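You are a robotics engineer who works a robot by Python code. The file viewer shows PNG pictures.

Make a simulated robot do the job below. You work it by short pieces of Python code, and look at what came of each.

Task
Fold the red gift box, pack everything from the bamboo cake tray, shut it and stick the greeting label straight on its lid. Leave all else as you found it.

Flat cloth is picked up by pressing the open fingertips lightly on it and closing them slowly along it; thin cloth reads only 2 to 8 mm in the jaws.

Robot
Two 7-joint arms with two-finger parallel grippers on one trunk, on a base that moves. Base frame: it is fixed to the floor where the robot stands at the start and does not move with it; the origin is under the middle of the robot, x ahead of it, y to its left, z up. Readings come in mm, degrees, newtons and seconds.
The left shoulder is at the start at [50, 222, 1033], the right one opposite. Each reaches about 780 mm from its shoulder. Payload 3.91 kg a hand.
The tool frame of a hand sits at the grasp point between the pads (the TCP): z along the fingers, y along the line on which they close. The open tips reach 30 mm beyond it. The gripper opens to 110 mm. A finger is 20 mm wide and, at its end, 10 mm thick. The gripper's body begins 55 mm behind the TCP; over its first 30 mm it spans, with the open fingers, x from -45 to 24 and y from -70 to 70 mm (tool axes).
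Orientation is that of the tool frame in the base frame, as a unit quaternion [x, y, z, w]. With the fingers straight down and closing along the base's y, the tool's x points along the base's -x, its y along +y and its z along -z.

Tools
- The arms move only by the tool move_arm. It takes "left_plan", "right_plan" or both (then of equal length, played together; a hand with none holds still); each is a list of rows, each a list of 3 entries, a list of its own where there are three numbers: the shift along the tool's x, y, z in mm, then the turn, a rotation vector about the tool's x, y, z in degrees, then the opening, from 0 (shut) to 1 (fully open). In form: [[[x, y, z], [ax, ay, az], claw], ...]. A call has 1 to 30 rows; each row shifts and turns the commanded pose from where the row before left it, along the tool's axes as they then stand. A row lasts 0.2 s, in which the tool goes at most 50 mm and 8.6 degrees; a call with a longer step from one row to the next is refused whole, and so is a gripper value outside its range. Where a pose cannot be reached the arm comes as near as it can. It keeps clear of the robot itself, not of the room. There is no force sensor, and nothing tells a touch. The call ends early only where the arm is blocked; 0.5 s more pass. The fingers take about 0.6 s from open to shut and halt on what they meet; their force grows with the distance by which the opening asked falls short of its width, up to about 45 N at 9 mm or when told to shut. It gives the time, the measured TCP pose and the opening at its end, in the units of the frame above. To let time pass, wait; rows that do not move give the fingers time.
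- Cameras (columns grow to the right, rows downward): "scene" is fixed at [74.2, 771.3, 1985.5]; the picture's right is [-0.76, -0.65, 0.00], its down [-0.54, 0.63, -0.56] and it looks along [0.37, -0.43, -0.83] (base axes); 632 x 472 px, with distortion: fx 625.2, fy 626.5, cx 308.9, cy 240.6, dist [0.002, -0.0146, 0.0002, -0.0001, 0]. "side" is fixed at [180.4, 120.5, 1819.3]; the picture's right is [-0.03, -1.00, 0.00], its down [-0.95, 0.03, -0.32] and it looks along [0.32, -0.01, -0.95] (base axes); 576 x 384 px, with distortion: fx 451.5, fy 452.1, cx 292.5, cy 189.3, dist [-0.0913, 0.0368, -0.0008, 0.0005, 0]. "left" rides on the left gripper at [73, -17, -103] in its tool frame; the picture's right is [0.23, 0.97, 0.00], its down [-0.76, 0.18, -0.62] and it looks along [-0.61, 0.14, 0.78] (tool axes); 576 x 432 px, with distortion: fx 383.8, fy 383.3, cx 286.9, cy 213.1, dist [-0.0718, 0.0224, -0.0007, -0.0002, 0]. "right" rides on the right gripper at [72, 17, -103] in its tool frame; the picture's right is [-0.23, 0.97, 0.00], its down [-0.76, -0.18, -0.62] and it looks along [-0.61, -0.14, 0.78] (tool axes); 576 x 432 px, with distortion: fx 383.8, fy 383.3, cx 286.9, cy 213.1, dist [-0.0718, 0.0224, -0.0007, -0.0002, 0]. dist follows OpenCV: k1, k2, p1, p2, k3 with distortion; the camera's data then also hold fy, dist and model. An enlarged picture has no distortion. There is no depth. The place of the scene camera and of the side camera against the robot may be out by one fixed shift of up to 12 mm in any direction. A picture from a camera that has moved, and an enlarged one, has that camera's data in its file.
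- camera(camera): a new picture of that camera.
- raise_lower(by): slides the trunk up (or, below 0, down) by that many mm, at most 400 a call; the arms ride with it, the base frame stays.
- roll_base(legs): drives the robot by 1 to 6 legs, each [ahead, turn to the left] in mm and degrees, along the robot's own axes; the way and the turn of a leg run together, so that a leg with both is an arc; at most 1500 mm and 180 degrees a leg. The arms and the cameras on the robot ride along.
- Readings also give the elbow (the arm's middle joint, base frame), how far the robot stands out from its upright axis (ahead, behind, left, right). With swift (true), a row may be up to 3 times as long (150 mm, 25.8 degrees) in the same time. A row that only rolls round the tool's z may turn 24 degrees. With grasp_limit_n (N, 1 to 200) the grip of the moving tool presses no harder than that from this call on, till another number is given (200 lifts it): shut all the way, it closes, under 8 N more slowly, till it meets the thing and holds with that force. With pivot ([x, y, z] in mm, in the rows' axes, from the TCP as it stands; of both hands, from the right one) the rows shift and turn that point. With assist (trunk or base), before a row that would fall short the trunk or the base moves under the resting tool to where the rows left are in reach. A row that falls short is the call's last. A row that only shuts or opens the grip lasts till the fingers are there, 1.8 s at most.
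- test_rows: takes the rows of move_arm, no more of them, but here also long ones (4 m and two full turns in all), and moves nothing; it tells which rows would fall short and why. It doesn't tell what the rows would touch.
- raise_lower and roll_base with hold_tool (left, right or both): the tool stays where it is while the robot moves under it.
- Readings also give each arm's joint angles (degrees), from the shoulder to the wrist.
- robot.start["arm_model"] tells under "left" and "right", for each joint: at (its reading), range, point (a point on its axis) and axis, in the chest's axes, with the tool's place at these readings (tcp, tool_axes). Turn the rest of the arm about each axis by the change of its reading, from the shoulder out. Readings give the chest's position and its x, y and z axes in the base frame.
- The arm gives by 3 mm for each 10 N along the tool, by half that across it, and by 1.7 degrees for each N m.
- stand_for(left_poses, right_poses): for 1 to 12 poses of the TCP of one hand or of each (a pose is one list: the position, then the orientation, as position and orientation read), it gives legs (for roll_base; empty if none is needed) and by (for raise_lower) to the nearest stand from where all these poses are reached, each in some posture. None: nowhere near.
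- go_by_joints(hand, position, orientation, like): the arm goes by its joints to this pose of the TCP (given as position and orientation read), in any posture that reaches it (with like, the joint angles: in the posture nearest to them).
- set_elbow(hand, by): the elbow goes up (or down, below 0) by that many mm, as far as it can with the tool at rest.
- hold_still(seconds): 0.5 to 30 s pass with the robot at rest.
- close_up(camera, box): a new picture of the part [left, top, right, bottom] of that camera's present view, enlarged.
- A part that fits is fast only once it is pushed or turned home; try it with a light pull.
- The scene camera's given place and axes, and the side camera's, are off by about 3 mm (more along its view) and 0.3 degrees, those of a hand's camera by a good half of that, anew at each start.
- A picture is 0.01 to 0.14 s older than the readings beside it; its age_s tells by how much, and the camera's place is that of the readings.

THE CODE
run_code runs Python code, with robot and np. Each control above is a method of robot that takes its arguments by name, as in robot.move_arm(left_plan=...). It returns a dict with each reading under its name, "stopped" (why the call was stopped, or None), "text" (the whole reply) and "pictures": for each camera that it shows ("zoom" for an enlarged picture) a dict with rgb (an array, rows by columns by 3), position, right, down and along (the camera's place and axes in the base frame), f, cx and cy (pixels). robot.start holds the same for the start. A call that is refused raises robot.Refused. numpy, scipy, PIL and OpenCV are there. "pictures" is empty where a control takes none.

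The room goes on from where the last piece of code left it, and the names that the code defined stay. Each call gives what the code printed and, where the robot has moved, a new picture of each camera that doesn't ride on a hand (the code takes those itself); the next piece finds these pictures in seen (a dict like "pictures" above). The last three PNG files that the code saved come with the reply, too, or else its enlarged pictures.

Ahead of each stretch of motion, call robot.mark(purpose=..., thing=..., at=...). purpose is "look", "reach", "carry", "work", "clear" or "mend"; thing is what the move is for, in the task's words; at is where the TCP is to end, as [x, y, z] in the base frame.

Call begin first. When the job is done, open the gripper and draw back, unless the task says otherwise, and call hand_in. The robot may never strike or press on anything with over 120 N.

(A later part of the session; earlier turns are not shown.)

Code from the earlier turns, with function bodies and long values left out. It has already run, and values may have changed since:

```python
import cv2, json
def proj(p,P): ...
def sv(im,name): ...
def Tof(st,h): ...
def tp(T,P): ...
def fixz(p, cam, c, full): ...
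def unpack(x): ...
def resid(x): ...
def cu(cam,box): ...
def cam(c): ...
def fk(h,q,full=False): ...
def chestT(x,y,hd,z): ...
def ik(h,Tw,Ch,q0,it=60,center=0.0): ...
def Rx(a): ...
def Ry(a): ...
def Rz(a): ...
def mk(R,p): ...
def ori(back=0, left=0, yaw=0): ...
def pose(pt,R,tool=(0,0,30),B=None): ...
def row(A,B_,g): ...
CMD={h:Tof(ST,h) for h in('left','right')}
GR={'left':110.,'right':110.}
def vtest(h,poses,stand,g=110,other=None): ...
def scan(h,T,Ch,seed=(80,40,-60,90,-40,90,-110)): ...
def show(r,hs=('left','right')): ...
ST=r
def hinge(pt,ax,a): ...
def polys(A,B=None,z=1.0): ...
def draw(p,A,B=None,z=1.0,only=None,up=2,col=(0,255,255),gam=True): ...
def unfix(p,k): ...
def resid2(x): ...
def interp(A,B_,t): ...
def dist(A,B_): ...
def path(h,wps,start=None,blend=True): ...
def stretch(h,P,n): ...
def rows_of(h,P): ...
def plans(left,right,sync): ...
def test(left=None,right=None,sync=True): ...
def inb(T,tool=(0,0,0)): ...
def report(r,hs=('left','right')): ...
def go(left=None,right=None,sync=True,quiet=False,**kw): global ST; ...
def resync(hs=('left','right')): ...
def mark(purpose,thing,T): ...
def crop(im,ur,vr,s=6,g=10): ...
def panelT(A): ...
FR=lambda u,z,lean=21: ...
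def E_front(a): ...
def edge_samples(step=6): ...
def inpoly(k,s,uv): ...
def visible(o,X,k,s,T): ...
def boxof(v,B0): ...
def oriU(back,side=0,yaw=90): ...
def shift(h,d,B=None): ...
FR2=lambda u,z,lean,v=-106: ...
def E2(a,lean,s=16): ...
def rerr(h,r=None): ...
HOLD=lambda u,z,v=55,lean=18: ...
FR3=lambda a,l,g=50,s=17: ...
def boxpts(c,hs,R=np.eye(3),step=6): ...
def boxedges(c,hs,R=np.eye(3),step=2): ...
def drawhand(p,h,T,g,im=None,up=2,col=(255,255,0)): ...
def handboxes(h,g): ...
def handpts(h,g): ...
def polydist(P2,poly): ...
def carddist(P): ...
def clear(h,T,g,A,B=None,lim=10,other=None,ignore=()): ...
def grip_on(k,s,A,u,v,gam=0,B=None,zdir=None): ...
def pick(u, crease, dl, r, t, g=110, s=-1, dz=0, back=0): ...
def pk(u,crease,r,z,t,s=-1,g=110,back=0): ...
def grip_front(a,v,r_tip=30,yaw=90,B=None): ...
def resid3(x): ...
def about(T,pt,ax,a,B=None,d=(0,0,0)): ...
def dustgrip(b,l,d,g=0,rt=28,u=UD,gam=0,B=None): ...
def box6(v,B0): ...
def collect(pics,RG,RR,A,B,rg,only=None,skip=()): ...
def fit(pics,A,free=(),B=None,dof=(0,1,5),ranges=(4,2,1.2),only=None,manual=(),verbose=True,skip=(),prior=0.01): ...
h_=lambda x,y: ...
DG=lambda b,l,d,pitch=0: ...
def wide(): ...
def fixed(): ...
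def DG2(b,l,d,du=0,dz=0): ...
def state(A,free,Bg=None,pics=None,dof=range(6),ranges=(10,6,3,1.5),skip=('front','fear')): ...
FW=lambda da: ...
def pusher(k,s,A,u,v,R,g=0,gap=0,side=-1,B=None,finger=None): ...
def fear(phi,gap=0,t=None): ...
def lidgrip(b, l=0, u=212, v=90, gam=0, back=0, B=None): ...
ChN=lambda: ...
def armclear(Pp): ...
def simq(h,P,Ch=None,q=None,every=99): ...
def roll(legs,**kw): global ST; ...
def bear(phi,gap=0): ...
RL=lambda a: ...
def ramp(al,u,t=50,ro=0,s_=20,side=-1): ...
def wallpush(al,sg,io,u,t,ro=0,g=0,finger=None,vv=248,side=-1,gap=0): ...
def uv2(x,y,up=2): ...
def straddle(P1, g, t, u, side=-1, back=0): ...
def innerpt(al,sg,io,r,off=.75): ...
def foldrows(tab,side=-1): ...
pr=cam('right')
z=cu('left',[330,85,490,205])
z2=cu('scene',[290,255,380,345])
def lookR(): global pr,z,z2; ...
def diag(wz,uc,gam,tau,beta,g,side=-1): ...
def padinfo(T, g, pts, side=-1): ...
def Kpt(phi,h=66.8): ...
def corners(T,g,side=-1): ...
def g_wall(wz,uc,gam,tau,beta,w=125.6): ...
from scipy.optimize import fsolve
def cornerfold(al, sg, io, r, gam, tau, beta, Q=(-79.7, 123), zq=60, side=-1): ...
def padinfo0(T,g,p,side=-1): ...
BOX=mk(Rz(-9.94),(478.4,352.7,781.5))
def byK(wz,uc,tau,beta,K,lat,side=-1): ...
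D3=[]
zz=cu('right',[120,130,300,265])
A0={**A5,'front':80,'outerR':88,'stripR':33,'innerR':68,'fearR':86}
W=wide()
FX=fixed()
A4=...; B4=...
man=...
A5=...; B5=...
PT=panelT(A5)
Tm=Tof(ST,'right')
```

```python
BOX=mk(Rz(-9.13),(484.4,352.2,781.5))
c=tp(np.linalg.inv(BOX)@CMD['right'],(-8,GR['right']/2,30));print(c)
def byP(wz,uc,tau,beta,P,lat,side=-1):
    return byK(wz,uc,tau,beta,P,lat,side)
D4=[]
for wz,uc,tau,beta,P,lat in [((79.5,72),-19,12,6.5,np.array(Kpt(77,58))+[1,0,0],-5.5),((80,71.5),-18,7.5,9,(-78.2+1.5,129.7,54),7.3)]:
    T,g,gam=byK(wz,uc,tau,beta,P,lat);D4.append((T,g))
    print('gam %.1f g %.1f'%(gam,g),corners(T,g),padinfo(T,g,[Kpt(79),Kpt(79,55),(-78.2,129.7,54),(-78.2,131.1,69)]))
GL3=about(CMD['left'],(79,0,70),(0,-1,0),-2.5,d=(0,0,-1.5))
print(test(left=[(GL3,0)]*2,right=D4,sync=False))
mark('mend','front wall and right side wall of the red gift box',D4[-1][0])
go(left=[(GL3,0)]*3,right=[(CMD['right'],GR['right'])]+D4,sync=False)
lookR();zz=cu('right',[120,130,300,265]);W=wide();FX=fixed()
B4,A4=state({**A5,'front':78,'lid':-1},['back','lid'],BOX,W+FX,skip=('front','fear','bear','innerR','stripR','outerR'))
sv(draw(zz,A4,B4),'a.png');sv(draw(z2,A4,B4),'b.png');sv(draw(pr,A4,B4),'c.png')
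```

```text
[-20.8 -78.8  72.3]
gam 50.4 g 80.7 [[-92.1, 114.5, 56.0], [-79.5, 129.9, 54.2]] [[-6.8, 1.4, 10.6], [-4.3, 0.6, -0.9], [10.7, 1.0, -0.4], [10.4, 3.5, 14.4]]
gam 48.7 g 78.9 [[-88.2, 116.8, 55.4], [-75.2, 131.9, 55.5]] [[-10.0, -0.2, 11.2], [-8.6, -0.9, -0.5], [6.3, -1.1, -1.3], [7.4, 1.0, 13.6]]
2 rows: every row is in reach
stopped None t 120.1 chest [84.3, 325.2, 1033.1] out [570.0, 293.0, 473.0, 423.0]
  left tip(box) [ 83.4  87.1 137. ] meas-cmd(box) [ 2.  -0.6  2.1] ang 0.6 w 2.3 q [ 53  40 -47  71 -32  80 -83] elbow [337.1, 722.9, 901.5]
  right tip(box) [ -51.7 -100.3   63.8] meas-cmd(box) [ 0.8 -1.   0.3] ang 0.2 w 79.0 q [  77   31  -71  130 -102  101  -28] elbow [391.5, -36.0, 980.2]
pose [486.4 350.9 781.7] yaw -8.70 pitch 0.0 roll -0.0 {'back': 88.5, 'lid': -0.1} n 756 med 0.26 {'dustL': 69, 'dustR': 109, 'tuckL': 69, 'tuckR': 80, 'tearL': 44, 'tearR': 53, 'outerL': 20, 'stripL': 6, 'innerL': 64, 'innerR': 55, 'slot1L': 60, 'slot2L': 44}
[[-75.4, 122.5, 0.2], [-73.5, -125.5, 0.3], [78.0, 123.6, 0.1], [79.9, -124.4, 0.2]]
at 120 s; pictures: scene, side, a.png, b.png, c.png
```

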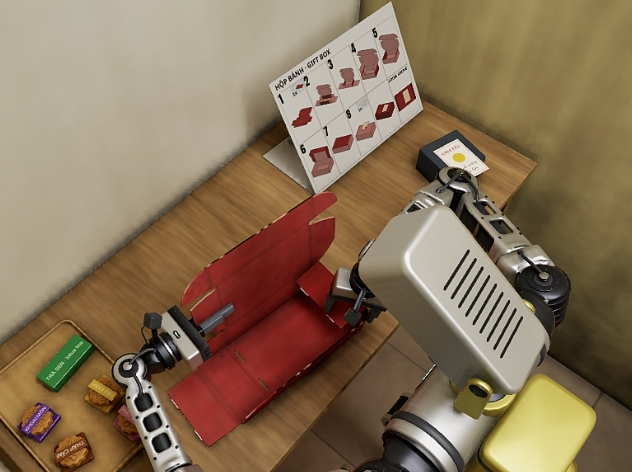

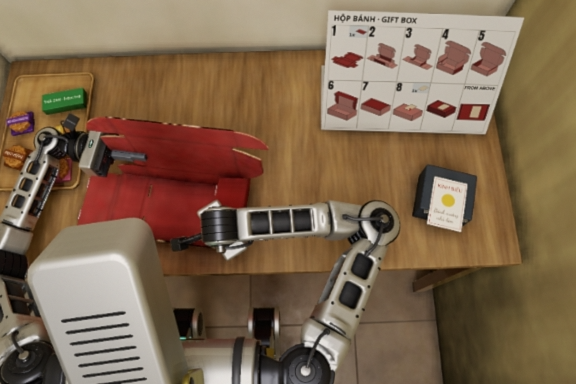

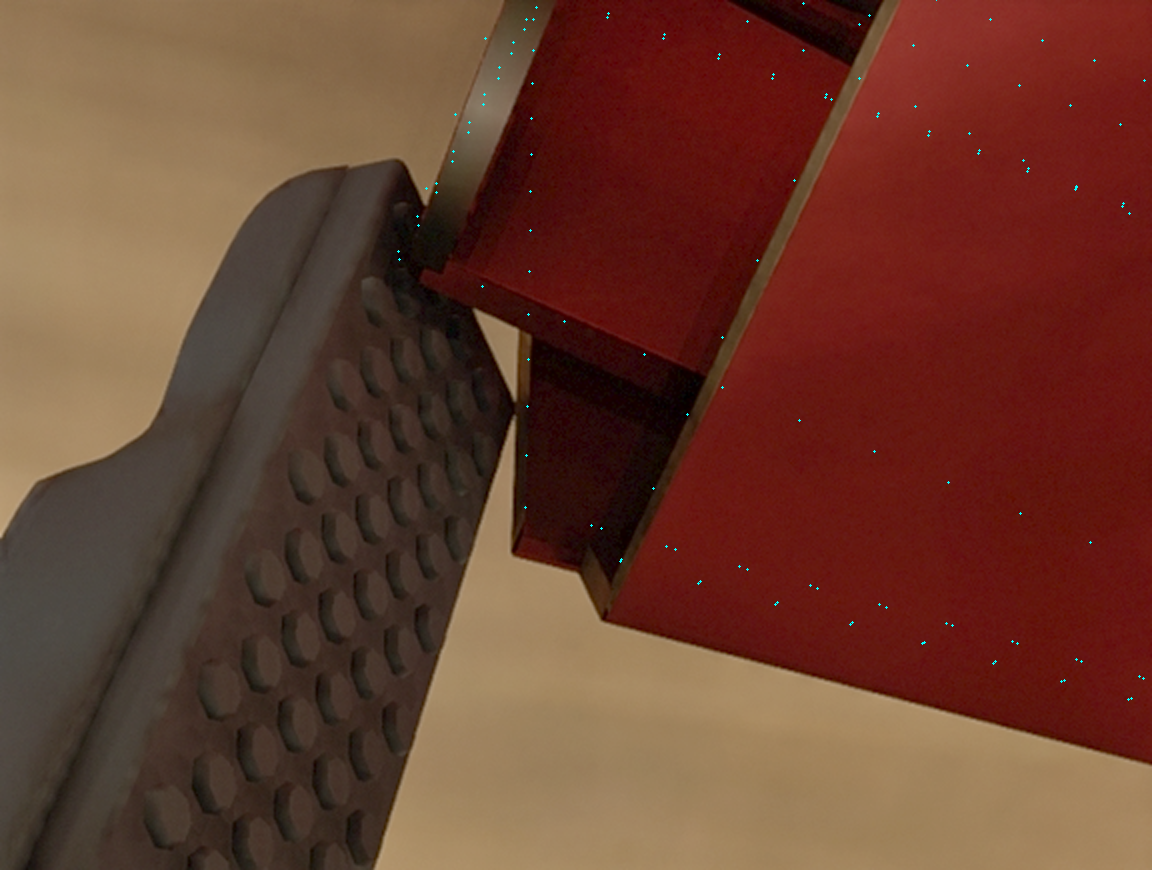

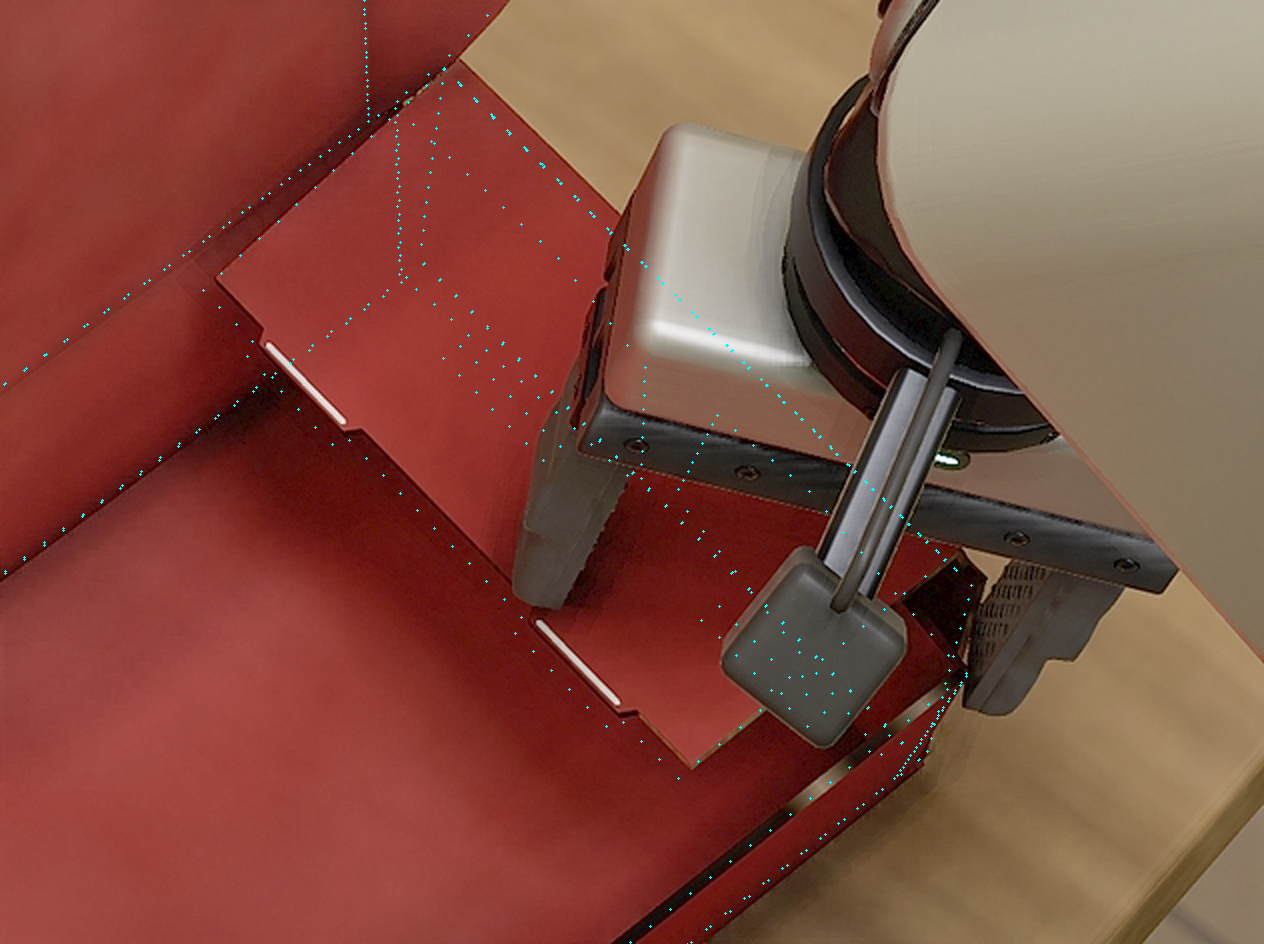

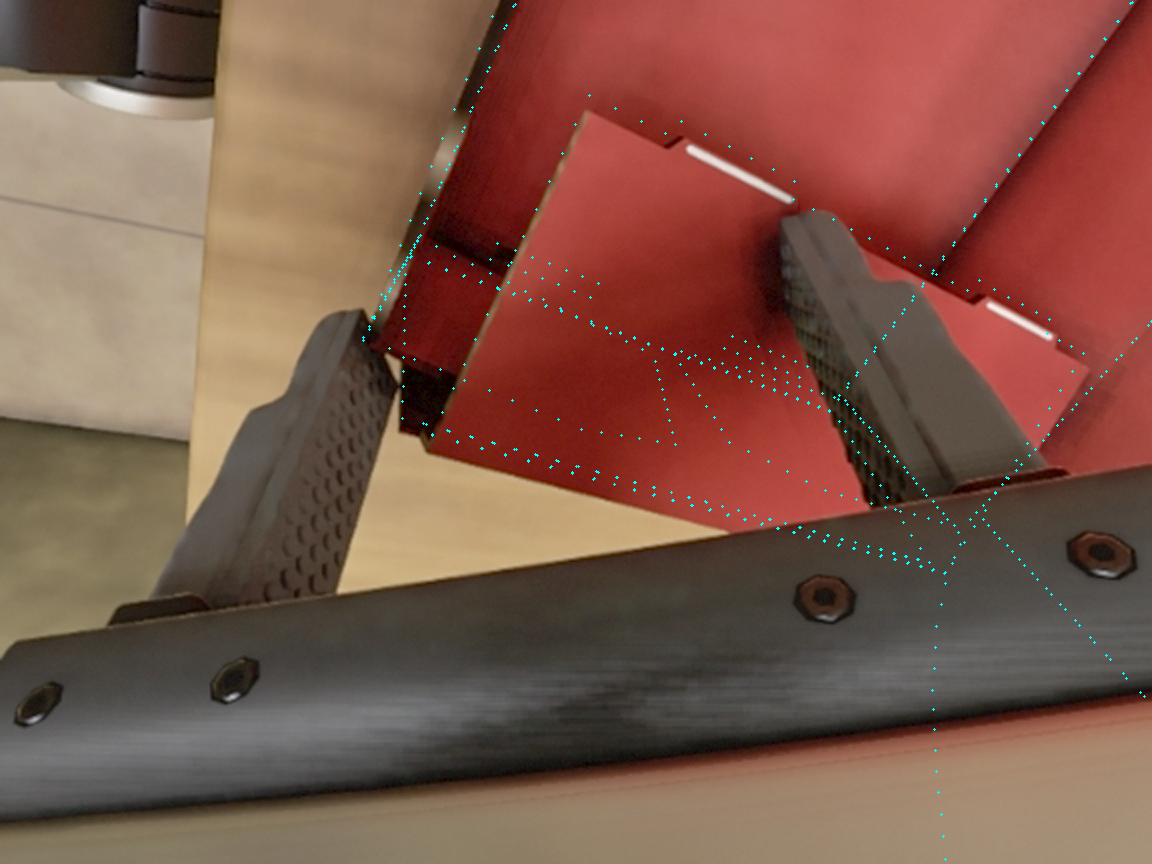

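```python
man=[(zz,'fear',-1,(-143.5,117.6),uv2(432,272)),(pr,'inner',-1,(-71,270.7),uv2(586,112)),(zz,'inner',-1,(-73.8,203.5),uv2(607,612)),(zz,'outer',-1,(-78.2,193.6),uv2(519,540)),(pr,'base',-1,(-56.5,116.8),uv2(500,262)),(pr,'inner',-1,(71,270.7),uv2(1088,368)),
 (z2,'fear',-1,(-143.5,117.6),uv2(963,671)),(z2,'inner',-1,(-71,270.7),uv2(693,767)),(z2,'inner',-1,(71,270.7),uv2(216,279)),(z2,'outer',-1,(-78.2,193.6),uv2(986,580)),(z2,'inner',-1,(73.8,203.5),uv2(460,60)),(z2,'inner',-1,(-73.8,203.5),uv2(961,552))]
del man[4]
B5,A5=fit([pr,z2],{**A4,'outerR':83},['front','outerR','stripR','innerR'],B=B4,dof=(0,1),ranges=(),manual=man,prior=0.02)
PT=panelT(A5);g=79.0
Tc=np.eye(4);Tc=Tof(ST,'right')
im=draw(zz,A5,B5)
for x in(-10,10):
    for zt in range(0,31,3):
        u_=proj(zz,tp(Tc,[(x,-g/2,zt)]))[0];cv2.circle(im,(int((u_[0]+.5)*2),int((u_[1]+.5)*2)),3,(255,255,0),-1)
sv(im,'a.png')
def inpad(Xw,T,g): Q=tp(np.linalg.inv(T),Xw);return np.c_[-Q[:,0],g/2+Q[:,1],30-Q[:,2]].round(1).tolist()
print('E',inpad(tp(B5@PT['outer',-1],[(-78.2,-124.3-h,0) for h in(45,55,69)]),Tc,g))
print('K',inpad(tp(B5@PT['front',-1],[(-76.7-h,-118.35,0) for h in(45,55,66.8)]),Tc,g))
print(tp(np.linalg.inv(B5)@Tc,[(-10,g/2,30),(10,g/2,30),(-10,-g/2,30),(10,-g/2,30)]))
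print('H2',tp(PT['inner',-1],(0,-203.5,.75)),'H1',tp(PT['strip',-1],(0,-193.6,.75)))
```

```text
pose [486.  350.9 781.7] yaw -8.70 pitch 0.0 roll -0.0 {'front': 79.8, 'outerR': 83.0, 'stripR': 26.8, 'innerR': 77.6} n 0 med 0.00 {}
  manual res [-0.5 -0.2 -0.3  0.3 -0.7 -0.6 -0.9 -0.2 -0.7  0.1 -0.3 -0.5 -0.5 -0.6 -0.4 -0.7 -0.5 -0.  -0.5  0.3 -0.4 -0.1]
E [[8.5, -2.2, -10.0], [9.5, -1.0, -0.1], [10.9, 0.8, 13.7]]
K [[-5.5, 0.1, -10.8], [-6.5, 0.8, -0.9], [-7.8, 1.6, 10.8]]
[[ -18.4  -81.3   71.6]
 [ -31.3  -66.1   71.5]
 [ -77.2 -131.6   55.6]
 [ -90.1 -116.4   55.4]]
H2 [   0.  -129.4   78.8] H1 [   0.  -132.8   69.5]
at 120 s; pictures: a.png
```

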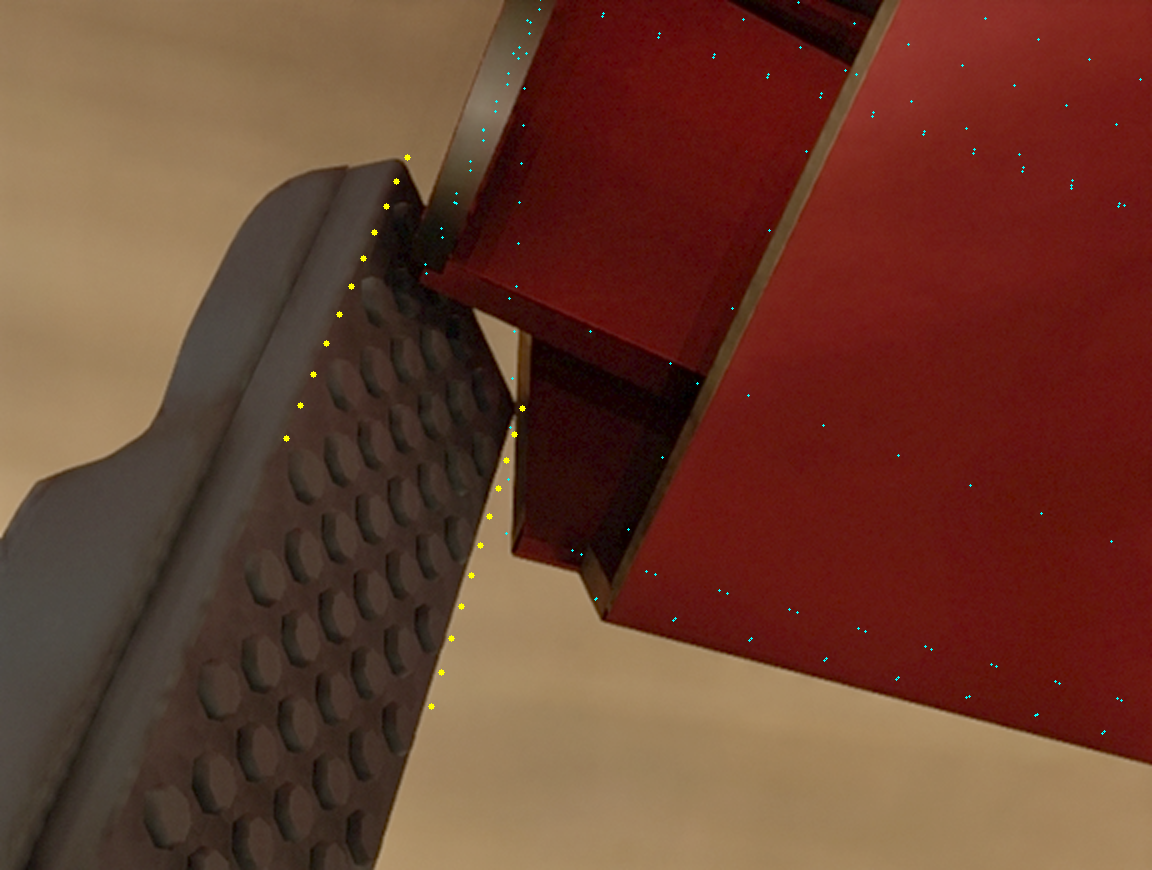

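```python
BOX=mk(Rz(-8.70),(486.1,350.9,781.5))
g=GR['right'];T0=CMD['right'];ci=tp(np.linalg.inv(BOX)@T0,(-8,g/2,30));print(ci)
D5=[(about(T0,ci,(0,0,1),a,d=(du,dv,dz)),g) for a,du,dv,dz in [(1.0,0,0,0),(1.8,1.2,1.5,0),(2.2,2,4.5,-.3),(2.6,2.6,7.5,-.6)]]
for T,_ in D5: print(corners(T,g),padinfo(T,g,[Kpt(84),Kpt(84,55),(-78.2,125,55),(-78.2,131.8,55)]))
mark('mend','front wall and right side wall of the red gift box',D5[-1][0])
go(right=D5,sync=False)
lookR();zz=cu('right',[120,130,300,265]);W=wide();FX=fixed()
B4,A4=state({**A5,'front':84,'outerR':89},['back','lid'],BOX,W+FX,skip=('front','fear','bear','innerR','stripR','outerR'))
sv(draw(zz,A4,B4),'a.png');sv(draw(z2,A4,B4),'b.png');sv(draw(pr,A4,B4),'c.png')
```

```text
[-20.5 -78.8  71.5]
[[-90.3, 116.3, 55.4], [-77.1, 131.3, 55.5]] [[-4.5, 5.4, 10.9], [-3.8, 3.9, -0.8], [4.5, 3.2, -1.2], [9.6, -1.2, -0.3]]
[[-88.6, 115.8, 55.4], [-75.2, 130.6, 55.5]] [[-5.2, 3.7, 11.2], [-4.5, 2.2, -0.5], [3.8, 1.4, -0.8], [8.9, -3.1, 0.1]]
[[-87.5, 113.3, 55.1], [-74.0, 128.0, 55.2]] [[-4.1, 1.3, 12.0], [-3.3, -0.2, 0.3], [5.0, -1.1, 0.0], [10.0, -5.6, 0.9]]
[[-86.7, 110.8, 54.8], [-73.0, 125.4, 54.9]] [[-2.9, -1.0, 12.8], [-2.1, -2.5, 1.1], [6.2, -3.4, 0.8], [11.2, -7.9, 1.7]]
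stopped None t 121.3 chest [83.6, 325.1, 1029.5] out [570.0, 293.0, 473.0, 422.0]
  left tip(box) [ 80.5  89.2 136.3] meas-cmd(box) [0.3 1.  1.4] ang 0.8 w 2.3 q [ 53  40 -47  71 -32  80 -82] elbow [336.0, 724.6, 900.0]
  right tip(box) [-51.7 -92.9  62. ] meas-cmd(box) [-0.2 -1.  -0.9] ang 0.3 w 79.2 q [  82   31  -75  128 -100   98  -30] elbow [395.0, -36.9, 994.1]
pose [488.9 351.4 781.5] yaw -8.45 pitch 0.1 roll 0.1 {'back': 88.9, 'lid': 0.1} n 743 med 0.30 {'dustL': 62, 'dustR': 89, 'tuckL': 69, 'tuckR': 80, 'tearL': 48, 'tearR': 49, 'outerL': 18, 'stripL': 6, 'innerL': 62, 'innerR': 38, 'slot1L': 60, 'slot2L': 46}
[[-74.5, 124.6, 0.4], [-73.4, -123.4, -0.1], [78.9, 125.3, 0.2], [80.0, -122.7, -0.3]]
at 121 s; pictures: scene, side, a.png, b.png, c.png
```

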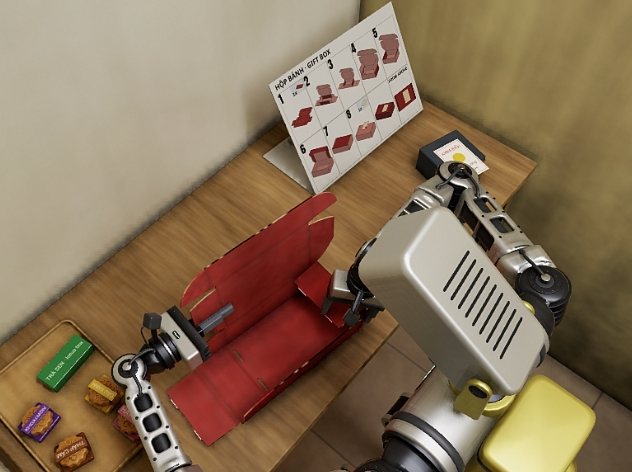

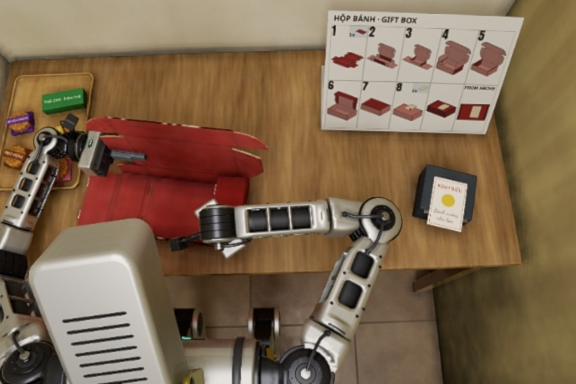

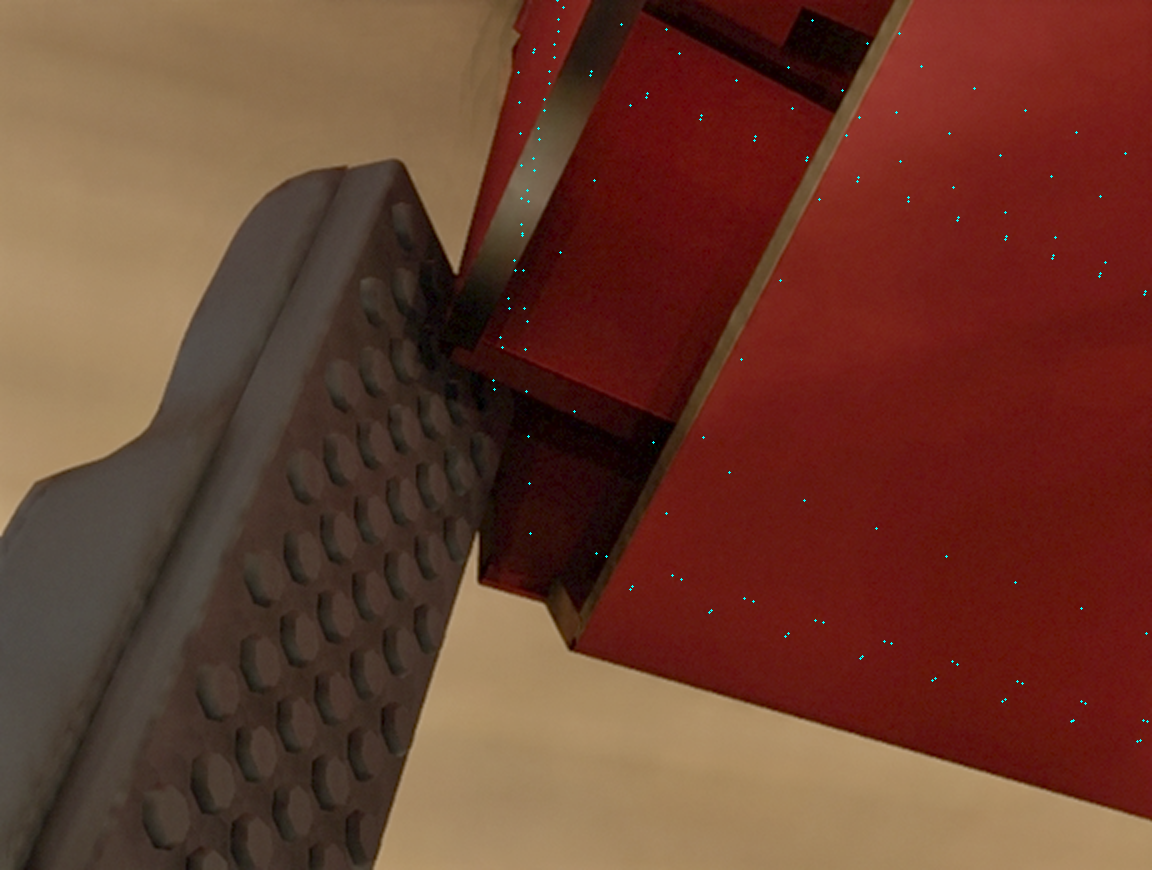

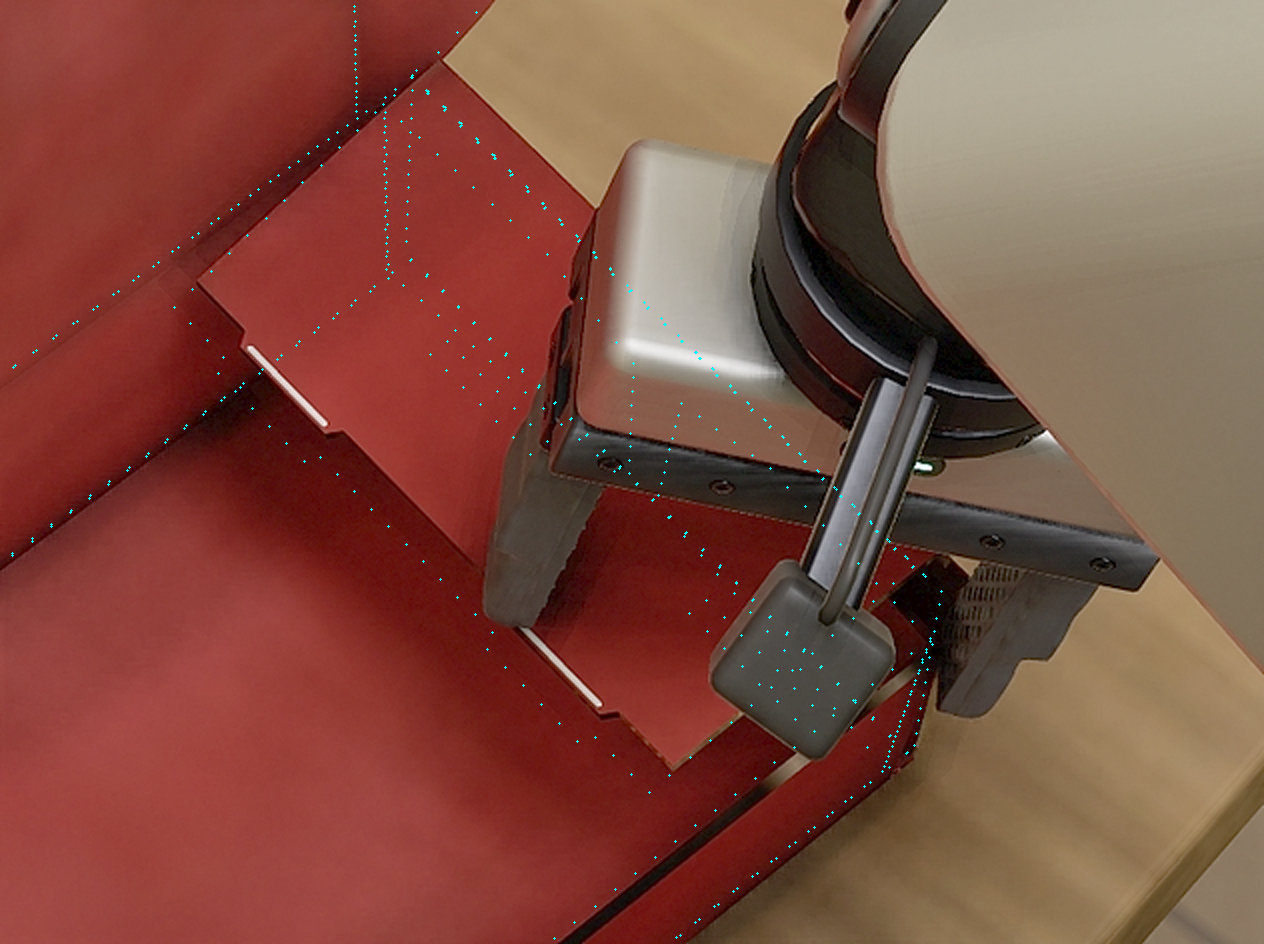

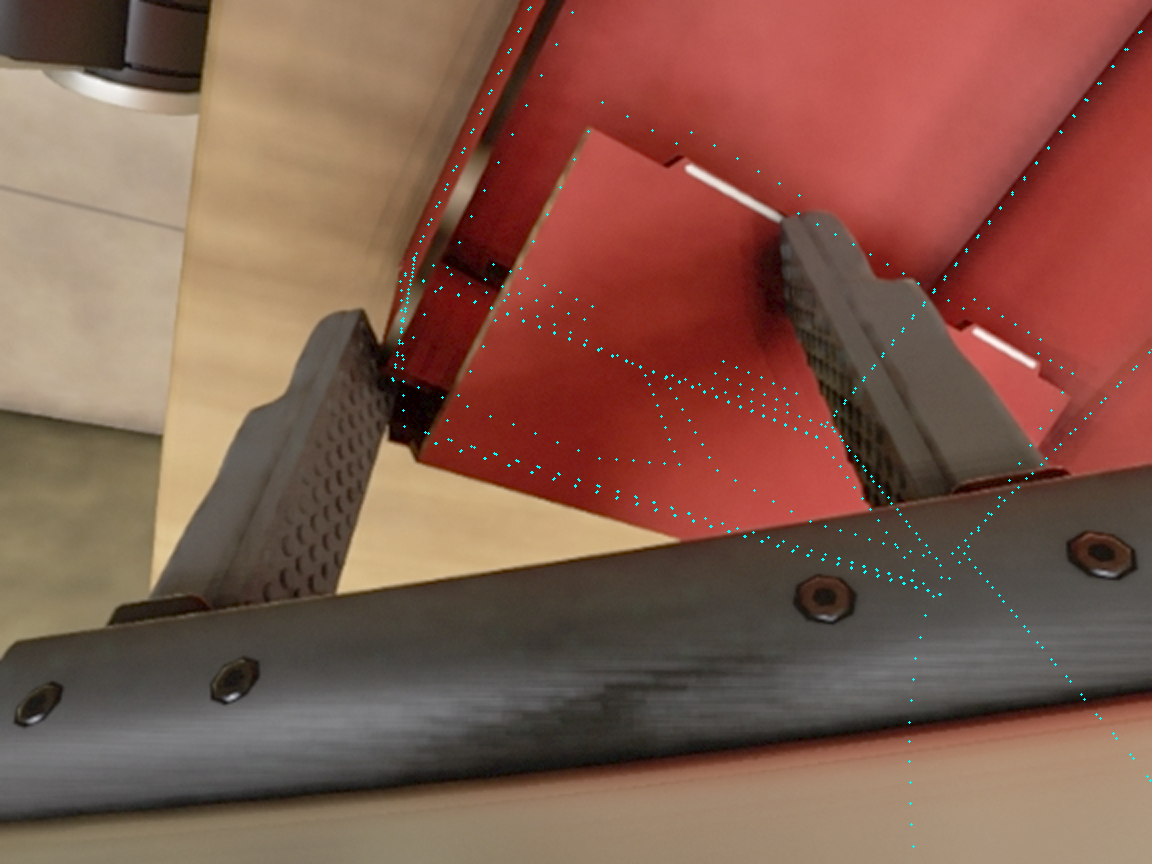

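```python
BOX=mk(Rz(-8.45),(488.7,351.4,781.5))
g=GR['right'];T0=CMD['right'];print(tp(np.linalg.inv(BOX)@T0,(-8,g/2,30)),corners(T0,g))
def two(ci,co,tau,beta,x0=(45,70)):
    def f(x):
        c=tp(np.linalg.inv(BOX)@diag(ci[1:],ci[0],x[0],tau,beta,x[1]),(10,-x[1]/2,30));return [c[0]-co[0],-c[1]-co[1]]
    gam,g=fsolve(f,x0);T=diag(ci[1:],ci[0],gam,tau,beta,g)
    print('gam %.1f g %.1f'%(gam,g),corners(T,g),(tp(np.linalg.inv(BOX)@T,[(10,g/2,30),(-10,g/2,30)])*[1,-1,1]).round(1).tolist());return T,g
E1=[two(*a) for a in [((-20.7,72.3,71),(-95,111.5),7.5,9),((-20.7,72.8,71),(-96.5,122.5),8,9),((-20.7,73.3,71),(-87,130.5),10,9),((-20.7,74,71),(-72,133.5),12,9),((-20,75,74),(-70,127),14,10)]]
E2=[two(*a) for a in [((-16,87,79),(-70,125.6),13,12),((-11,99,80.5),(-70,125.6),10,15),((-6,111,80.5),(-70,125.6),6,17),((-2,120,79.7),(-70,125.6),3,18),((0,125,78),(-70,125.6),0,18)]]
E3=[two(*a,x0=(80,90)) for a in [((0,125,78),(-86,126),0,17),((0,125,78),(-103,123),0,16),((0,125,78),(-103.5,114),0,16),((0,125,78),(-101,107),0,16),((0,125,78),(-90,107),0,17),((0,125,78),(-80,107),0,18)]]
E4=[two(*a,x0=(80,90)) for a in [((0,123.5,74.5),(-80,106),0,18),((0,122,71),(-80,105),0,18),((0,121,68),(-80,104),0,18)]]
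simq('right',E1+E2+E3+E4,every=3)
print(test(right=E1+E2+E3+E4,sync=False))
for T,g in (E2[-1],E3[1],E3[-1],E4[-1]): print(clear('right',T,g,{**A4,'outerR':90,'stripR':30,'innerR':60,'front':70},lim=12))
```

```text
[-20.7 -72.1  70.9] [[-89.6, 111.3, 54.8], [-76.1, 126.0, 54.9]]
gam 49.2 g 83.8 [[-95.0, 111.5, 54.0], [-82.1, 126.8, 54.0]] [[-32.3, 58.5, 71.0], [-19.4, 73.8, 71.0]]
gam 44.7 g 90.9 [[-96.5, 122.5, 51.9], [-82.5, 136.7, 52.1]] [[-33.3, 60.0, 70.8], [-19.3, 74.2, 71.0]]
gam 36.7 g 88.2 [[-87.0, 130.5, 50.3], [-71.2, 142.7, 50.6]] [[-35.0, 62.3, 70.6], [-19.1, 74.5, 71.0]]
gam 26.9 g 79.3 [[-72.0, 133.5, 50.0], [-54.4, 142.9, 50.9]] [[-36.6, 65.5, 70.2], [-18.9, 74.9, 71.1]]
gam 28.5 g 73.3 [[-70.0, 127.0, 51.9], [-52.7, 137.0, 52.6]] [[-35.6, 66.0, 73.4], [-18.3, 76.0, 74.1]]
gam 37.6 g 67.2 [[-70.0, 125.6, 58.3], [-54.5, 138.2, 58.8]] [[-30.0, 75.6, 78.6], [-14.4, 88.3, 79.0]]
gam 48.6 g 65.5 [[-70.0, 125.6, 59.8], [-57.2, 141.0, 60.5]] [[-22.5, 85.2, 79.8], [-9.7, 100.5, 80.6]]
gam 60.8 g 66.6 [[-70.0, 125.6, 59.3], [-60.7, 143.3, 60.3]] [[-14.4, 95.1, 79.6], [-5.1, 112.8, 80.6]]
gam 70.1 g 69.5 [[-70.0, 125.6, 57.3], [-63.5, 144.5, 58.4]] [[-7.8, 103.0, 78.7], [-1.4, 121.9, 79.8]]
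gam 75.4 g 71.4 [[-70.0, 125.6, 55.3], [-65.2, 145.0, 56.8]] [[-4.3, 107.6, 76.6], [0.5, 126.9, 78.2]]
gam 77.8 g 88.1 [[-86.0, 126.0, 51.7], [-82.0, 145.5, 52.9]] [[-3.6, 107.4, 76.9], [0.4, 127.0, 78.1]]
gam 81.4 g 105.6 [[-103.0, 123.0, 48.5], [-100.1, 142.8, 49.3]] [[-2.6, 107.2, 77.3], [0.3, 127.0, 78.1]]
gam 86.3 g 106.7 [[-103.5, 114.0, 48.3], [-102.2, 134.0, 48.7]] [[-1.1, 107.0, 77.7], [0.1, 127.0, 78.0]]
gam 90.0 g 105.1 [[-101.0, 107.0, 49.0], [-101.0, 127.0, 49.0]] [[-0.0, 107.0, 78.0], [0.0, 127.0, 78.0]]
gam 90.0 g 94.1 [[-90.0, 107.0, 50.5], [-90.0, 127.0, 50.5]] [[0.0, 107.0, 78.0], [-0.0, 127.0, 78.0]]
gam 90.0 g 84.1 [[-80.0, 107.0, 52.0], [-80.0, 127.0, 52.0]] [[-0.0, 107.0, 78.0], [0.0, 127.0, 78.0]]
gam 89.7 g 84.0 [[-80.0, 106.0, 48.5], [-79.9, 126.0, 48.5]] [[-0.1, 105.5, 74.5], [0.0, 125.5, 74.5]]
gam 89.3 g 83.9 [[-80.0, 105.0, 45.0], [-79.8, 125.0, 45.1]] [[-0.2, 104.0, 70.9], [0.0, 124.0, 71.0]]
gam 89.3 g 83.9 [[-80.0, 104.0, 42.0], [-79.8, 124.0, 42.1]] [[-0.2, 103.0, 67.9], [0.0, 123.0, 68.0]]
   right 0 [  81   31  -75  129 -100   98  -27] err 0 0 elbow [393. -36. 995.]
   right 3 [  80   37  -74  130 -101   92  -54] err 0 0 elbow [374. -66. 993.]
   right 6 [  81   37  -74  133 -105   96  -29] err 0 0 elbow [376. -64. 997.]
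   right 9 [  82   31  -76  131 -106  106   -2] err 0 0 elbow [ 391.  -40. 1000.]
   right 12 [  81   29  -75  132 -105  108   12] err 0 0 elbow [395. -31. 992.]
   right 15 [  81   29  -76  131 -107  108   14] err 0 0 elbow [396. -29. 993.]
   right 18 [  80   28  -77  131 -109  107   14] err 0 0 elbow [397. -26. 988.]
   arm clearance {}
19 rows: every row is in reach
{'tip-1>fearR': 6.4, 'tip+1>outerR': 7.9, 'tip-1>outerR': 0.5, 'fin-1>outerR': 11.7, 'tip+1>stripR': 0.9, 'tip-1>stripR': 1.7, 'fin-1>stripR': 7.9, 'tip+1>innerR': 0.0, 'tip-1>innerR': 7.1, 'fin-1>innerR': 8.3}
{'tip-1>frontR': 8.7, 'tip-1>fearR': 8.9, 'tip+1>outerR': 8.0, 'tip+1>stripR': 1.2, 'tip+1>innerR': 0.0}
{'tip-1>frontR': 3.7, 'fin-1>frontR': 10.5, 'tip-1>fearR': 0.0, 'fin-1>fearR': 11.0, 'tip+1>outerR': 8.1, 'tip-1>outerR': 2.4, 'tip+1>stripR': 1.2, 'tip-1>stripR': 11.6, 'tip+1>innerR': 0.0}
{'tip-1>frontR': 0.3, 'fin-1>frontR': 1.6, 'tip-1>fearR': 0.2, 'fin-1>fearR': 1.7, 'tip+1>outerR': 0.6, 'tip-1>outerR': 1.6, 'fin-1>outerR': 10.2, 'tip+1>stripR': 0.0, 'tip+1>innerR': 0.0}
at 121 s; pictures: scene, side
```

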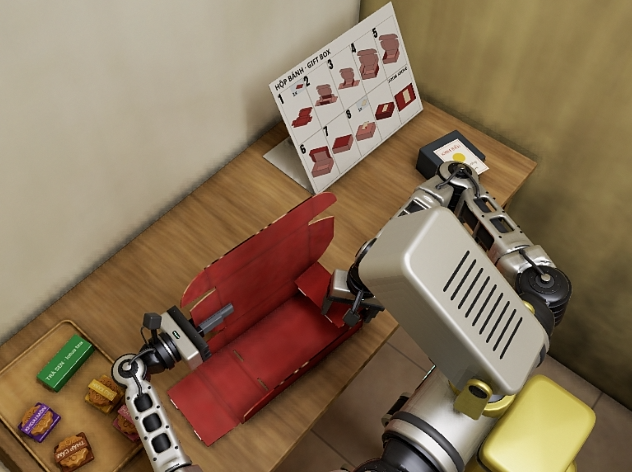

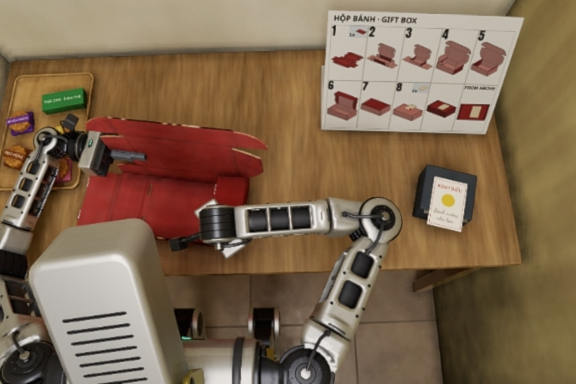

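```python
mark('mend','right side wall of the red gift box',E1[-1][0])
go(right=E1,sync=False)
lookR();W=wide();FX=fixed()
B4,A4=state({**A4,'front':71,'outerR':89,'stripR':25,'innerR':70},['back','lid'],BOX,W+FX,skip=('front','fear','bear','innerR','stripR','outerR'))
sv(draw(z,A4,B4),'a.png');sv(draw(z2,A4,B4),'b.png');sv(draw(pr,A4,B4),'c.png')
```

```text
Traceback (most recent call last):
  File "code101", line 2, in <module>
    go(right=E1,sync=False)
    ~~^^^^^^^^^^^^^^^^^^^^^
  File "code22", line 67, in go
    r=robot.move_arm(**{h+'_plan':rows_of(h,P[i:i+m]) for h,P in d.items()},**kw);ST=r
Refused: row 4 steps farther than a row can; nothing moved
at 121 s; pictures: scene, side
```

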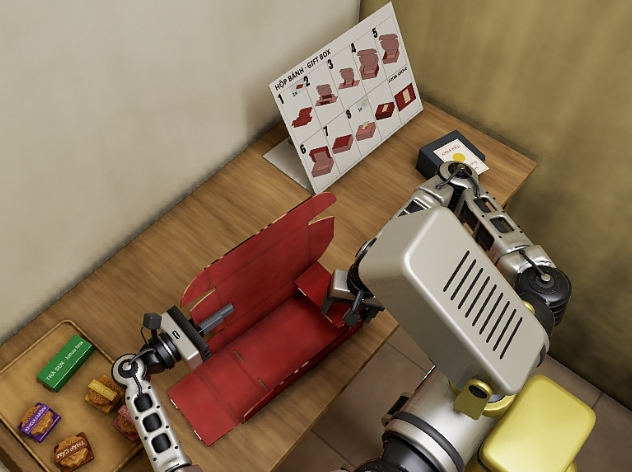

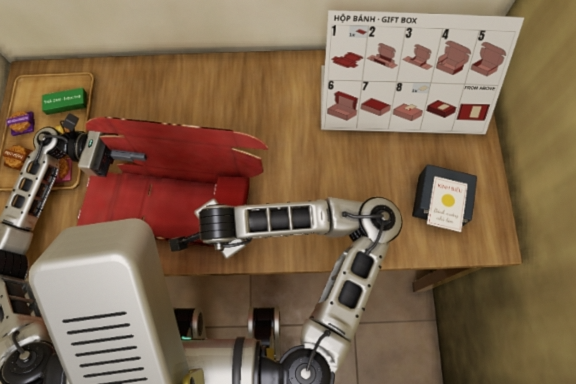

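```python
def sub(h,P,start=None):
    A,g0=(CMD[h],GR[h]) if start is None else start;out=[]
    for T,g in P:
        d,an=dist(A,T);n=int(max(1,np.ceil(an/8.45),np.ceil(d/49)))
        out+=[(interp(A,T,(k+1)/n),g0+(g-g0)*(k+1)/n) for k in range(n)];A,g0=T,g
    return out
P=sub('right',E1);print(len(P))
mark('mend','right side wall of the red gift box',E1[-1][0])
go(right=P,sync=False)
lookR();W=wide();FX=fixed()
B4,A4=state({**A4,'front':71,'outerR':89,'stripR':25,'innerR':70},['back','lid'],BOX,W+FX,skip=('front','fear','bear','innerR','stripR','outerR'))
sv(draw(z,A4,B4),'a.png');sv(draw(z2,A4,B4),'b.png');sv(draw(pr,A4,B4),'c.png')
```

```text
6
stopped None t 122.8 chest [83.7, 325.0, 1029.4] out [569.0, 293.0, 476.0, 458.0]
  left tip(box) [ 82.1  89.5 137.3] meas-cmd(box) [3.2 2.6 2.3] ang 2.1 w 2.7 q [ 53  40 -47  72 -33  78 -83] elbow [335.8, 726.4, 896.9]
  right tip(box) [ -47.1 -103.8   61.9] meas-cmd(box) [-2.5 -2.2 -1. ] ang 0.8 w 73.7 q [  79   39  -74  132 -101   91  -52] elbow [368.5, -72.5, 989.2]
pose [500.5 344.9 782.2] yaw -4.54 pitch -0.3 roll -0.1 {'back': 90.4, 'lid': -1.0} n 650 med 0.29 {'dustL': 29, 'dustR': 4, 'tuckL': 68, 'tuckR': 77, 'tearL': 42, 'tearR': 64, 'outerL': 19, 'stripL': 6, 'innerL': 61, 'innerR': 23, 'slot1L': 63, 'slot2L': 51}
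[[-72.3, 113.8, 0.0], [-55.4, -133.7, 0.6], [80.7, 124.2, 0.7], [97.6, -123.2, 1.3]]
at 123 s; pictures: scene, side, a.png, b.png, c.png
```

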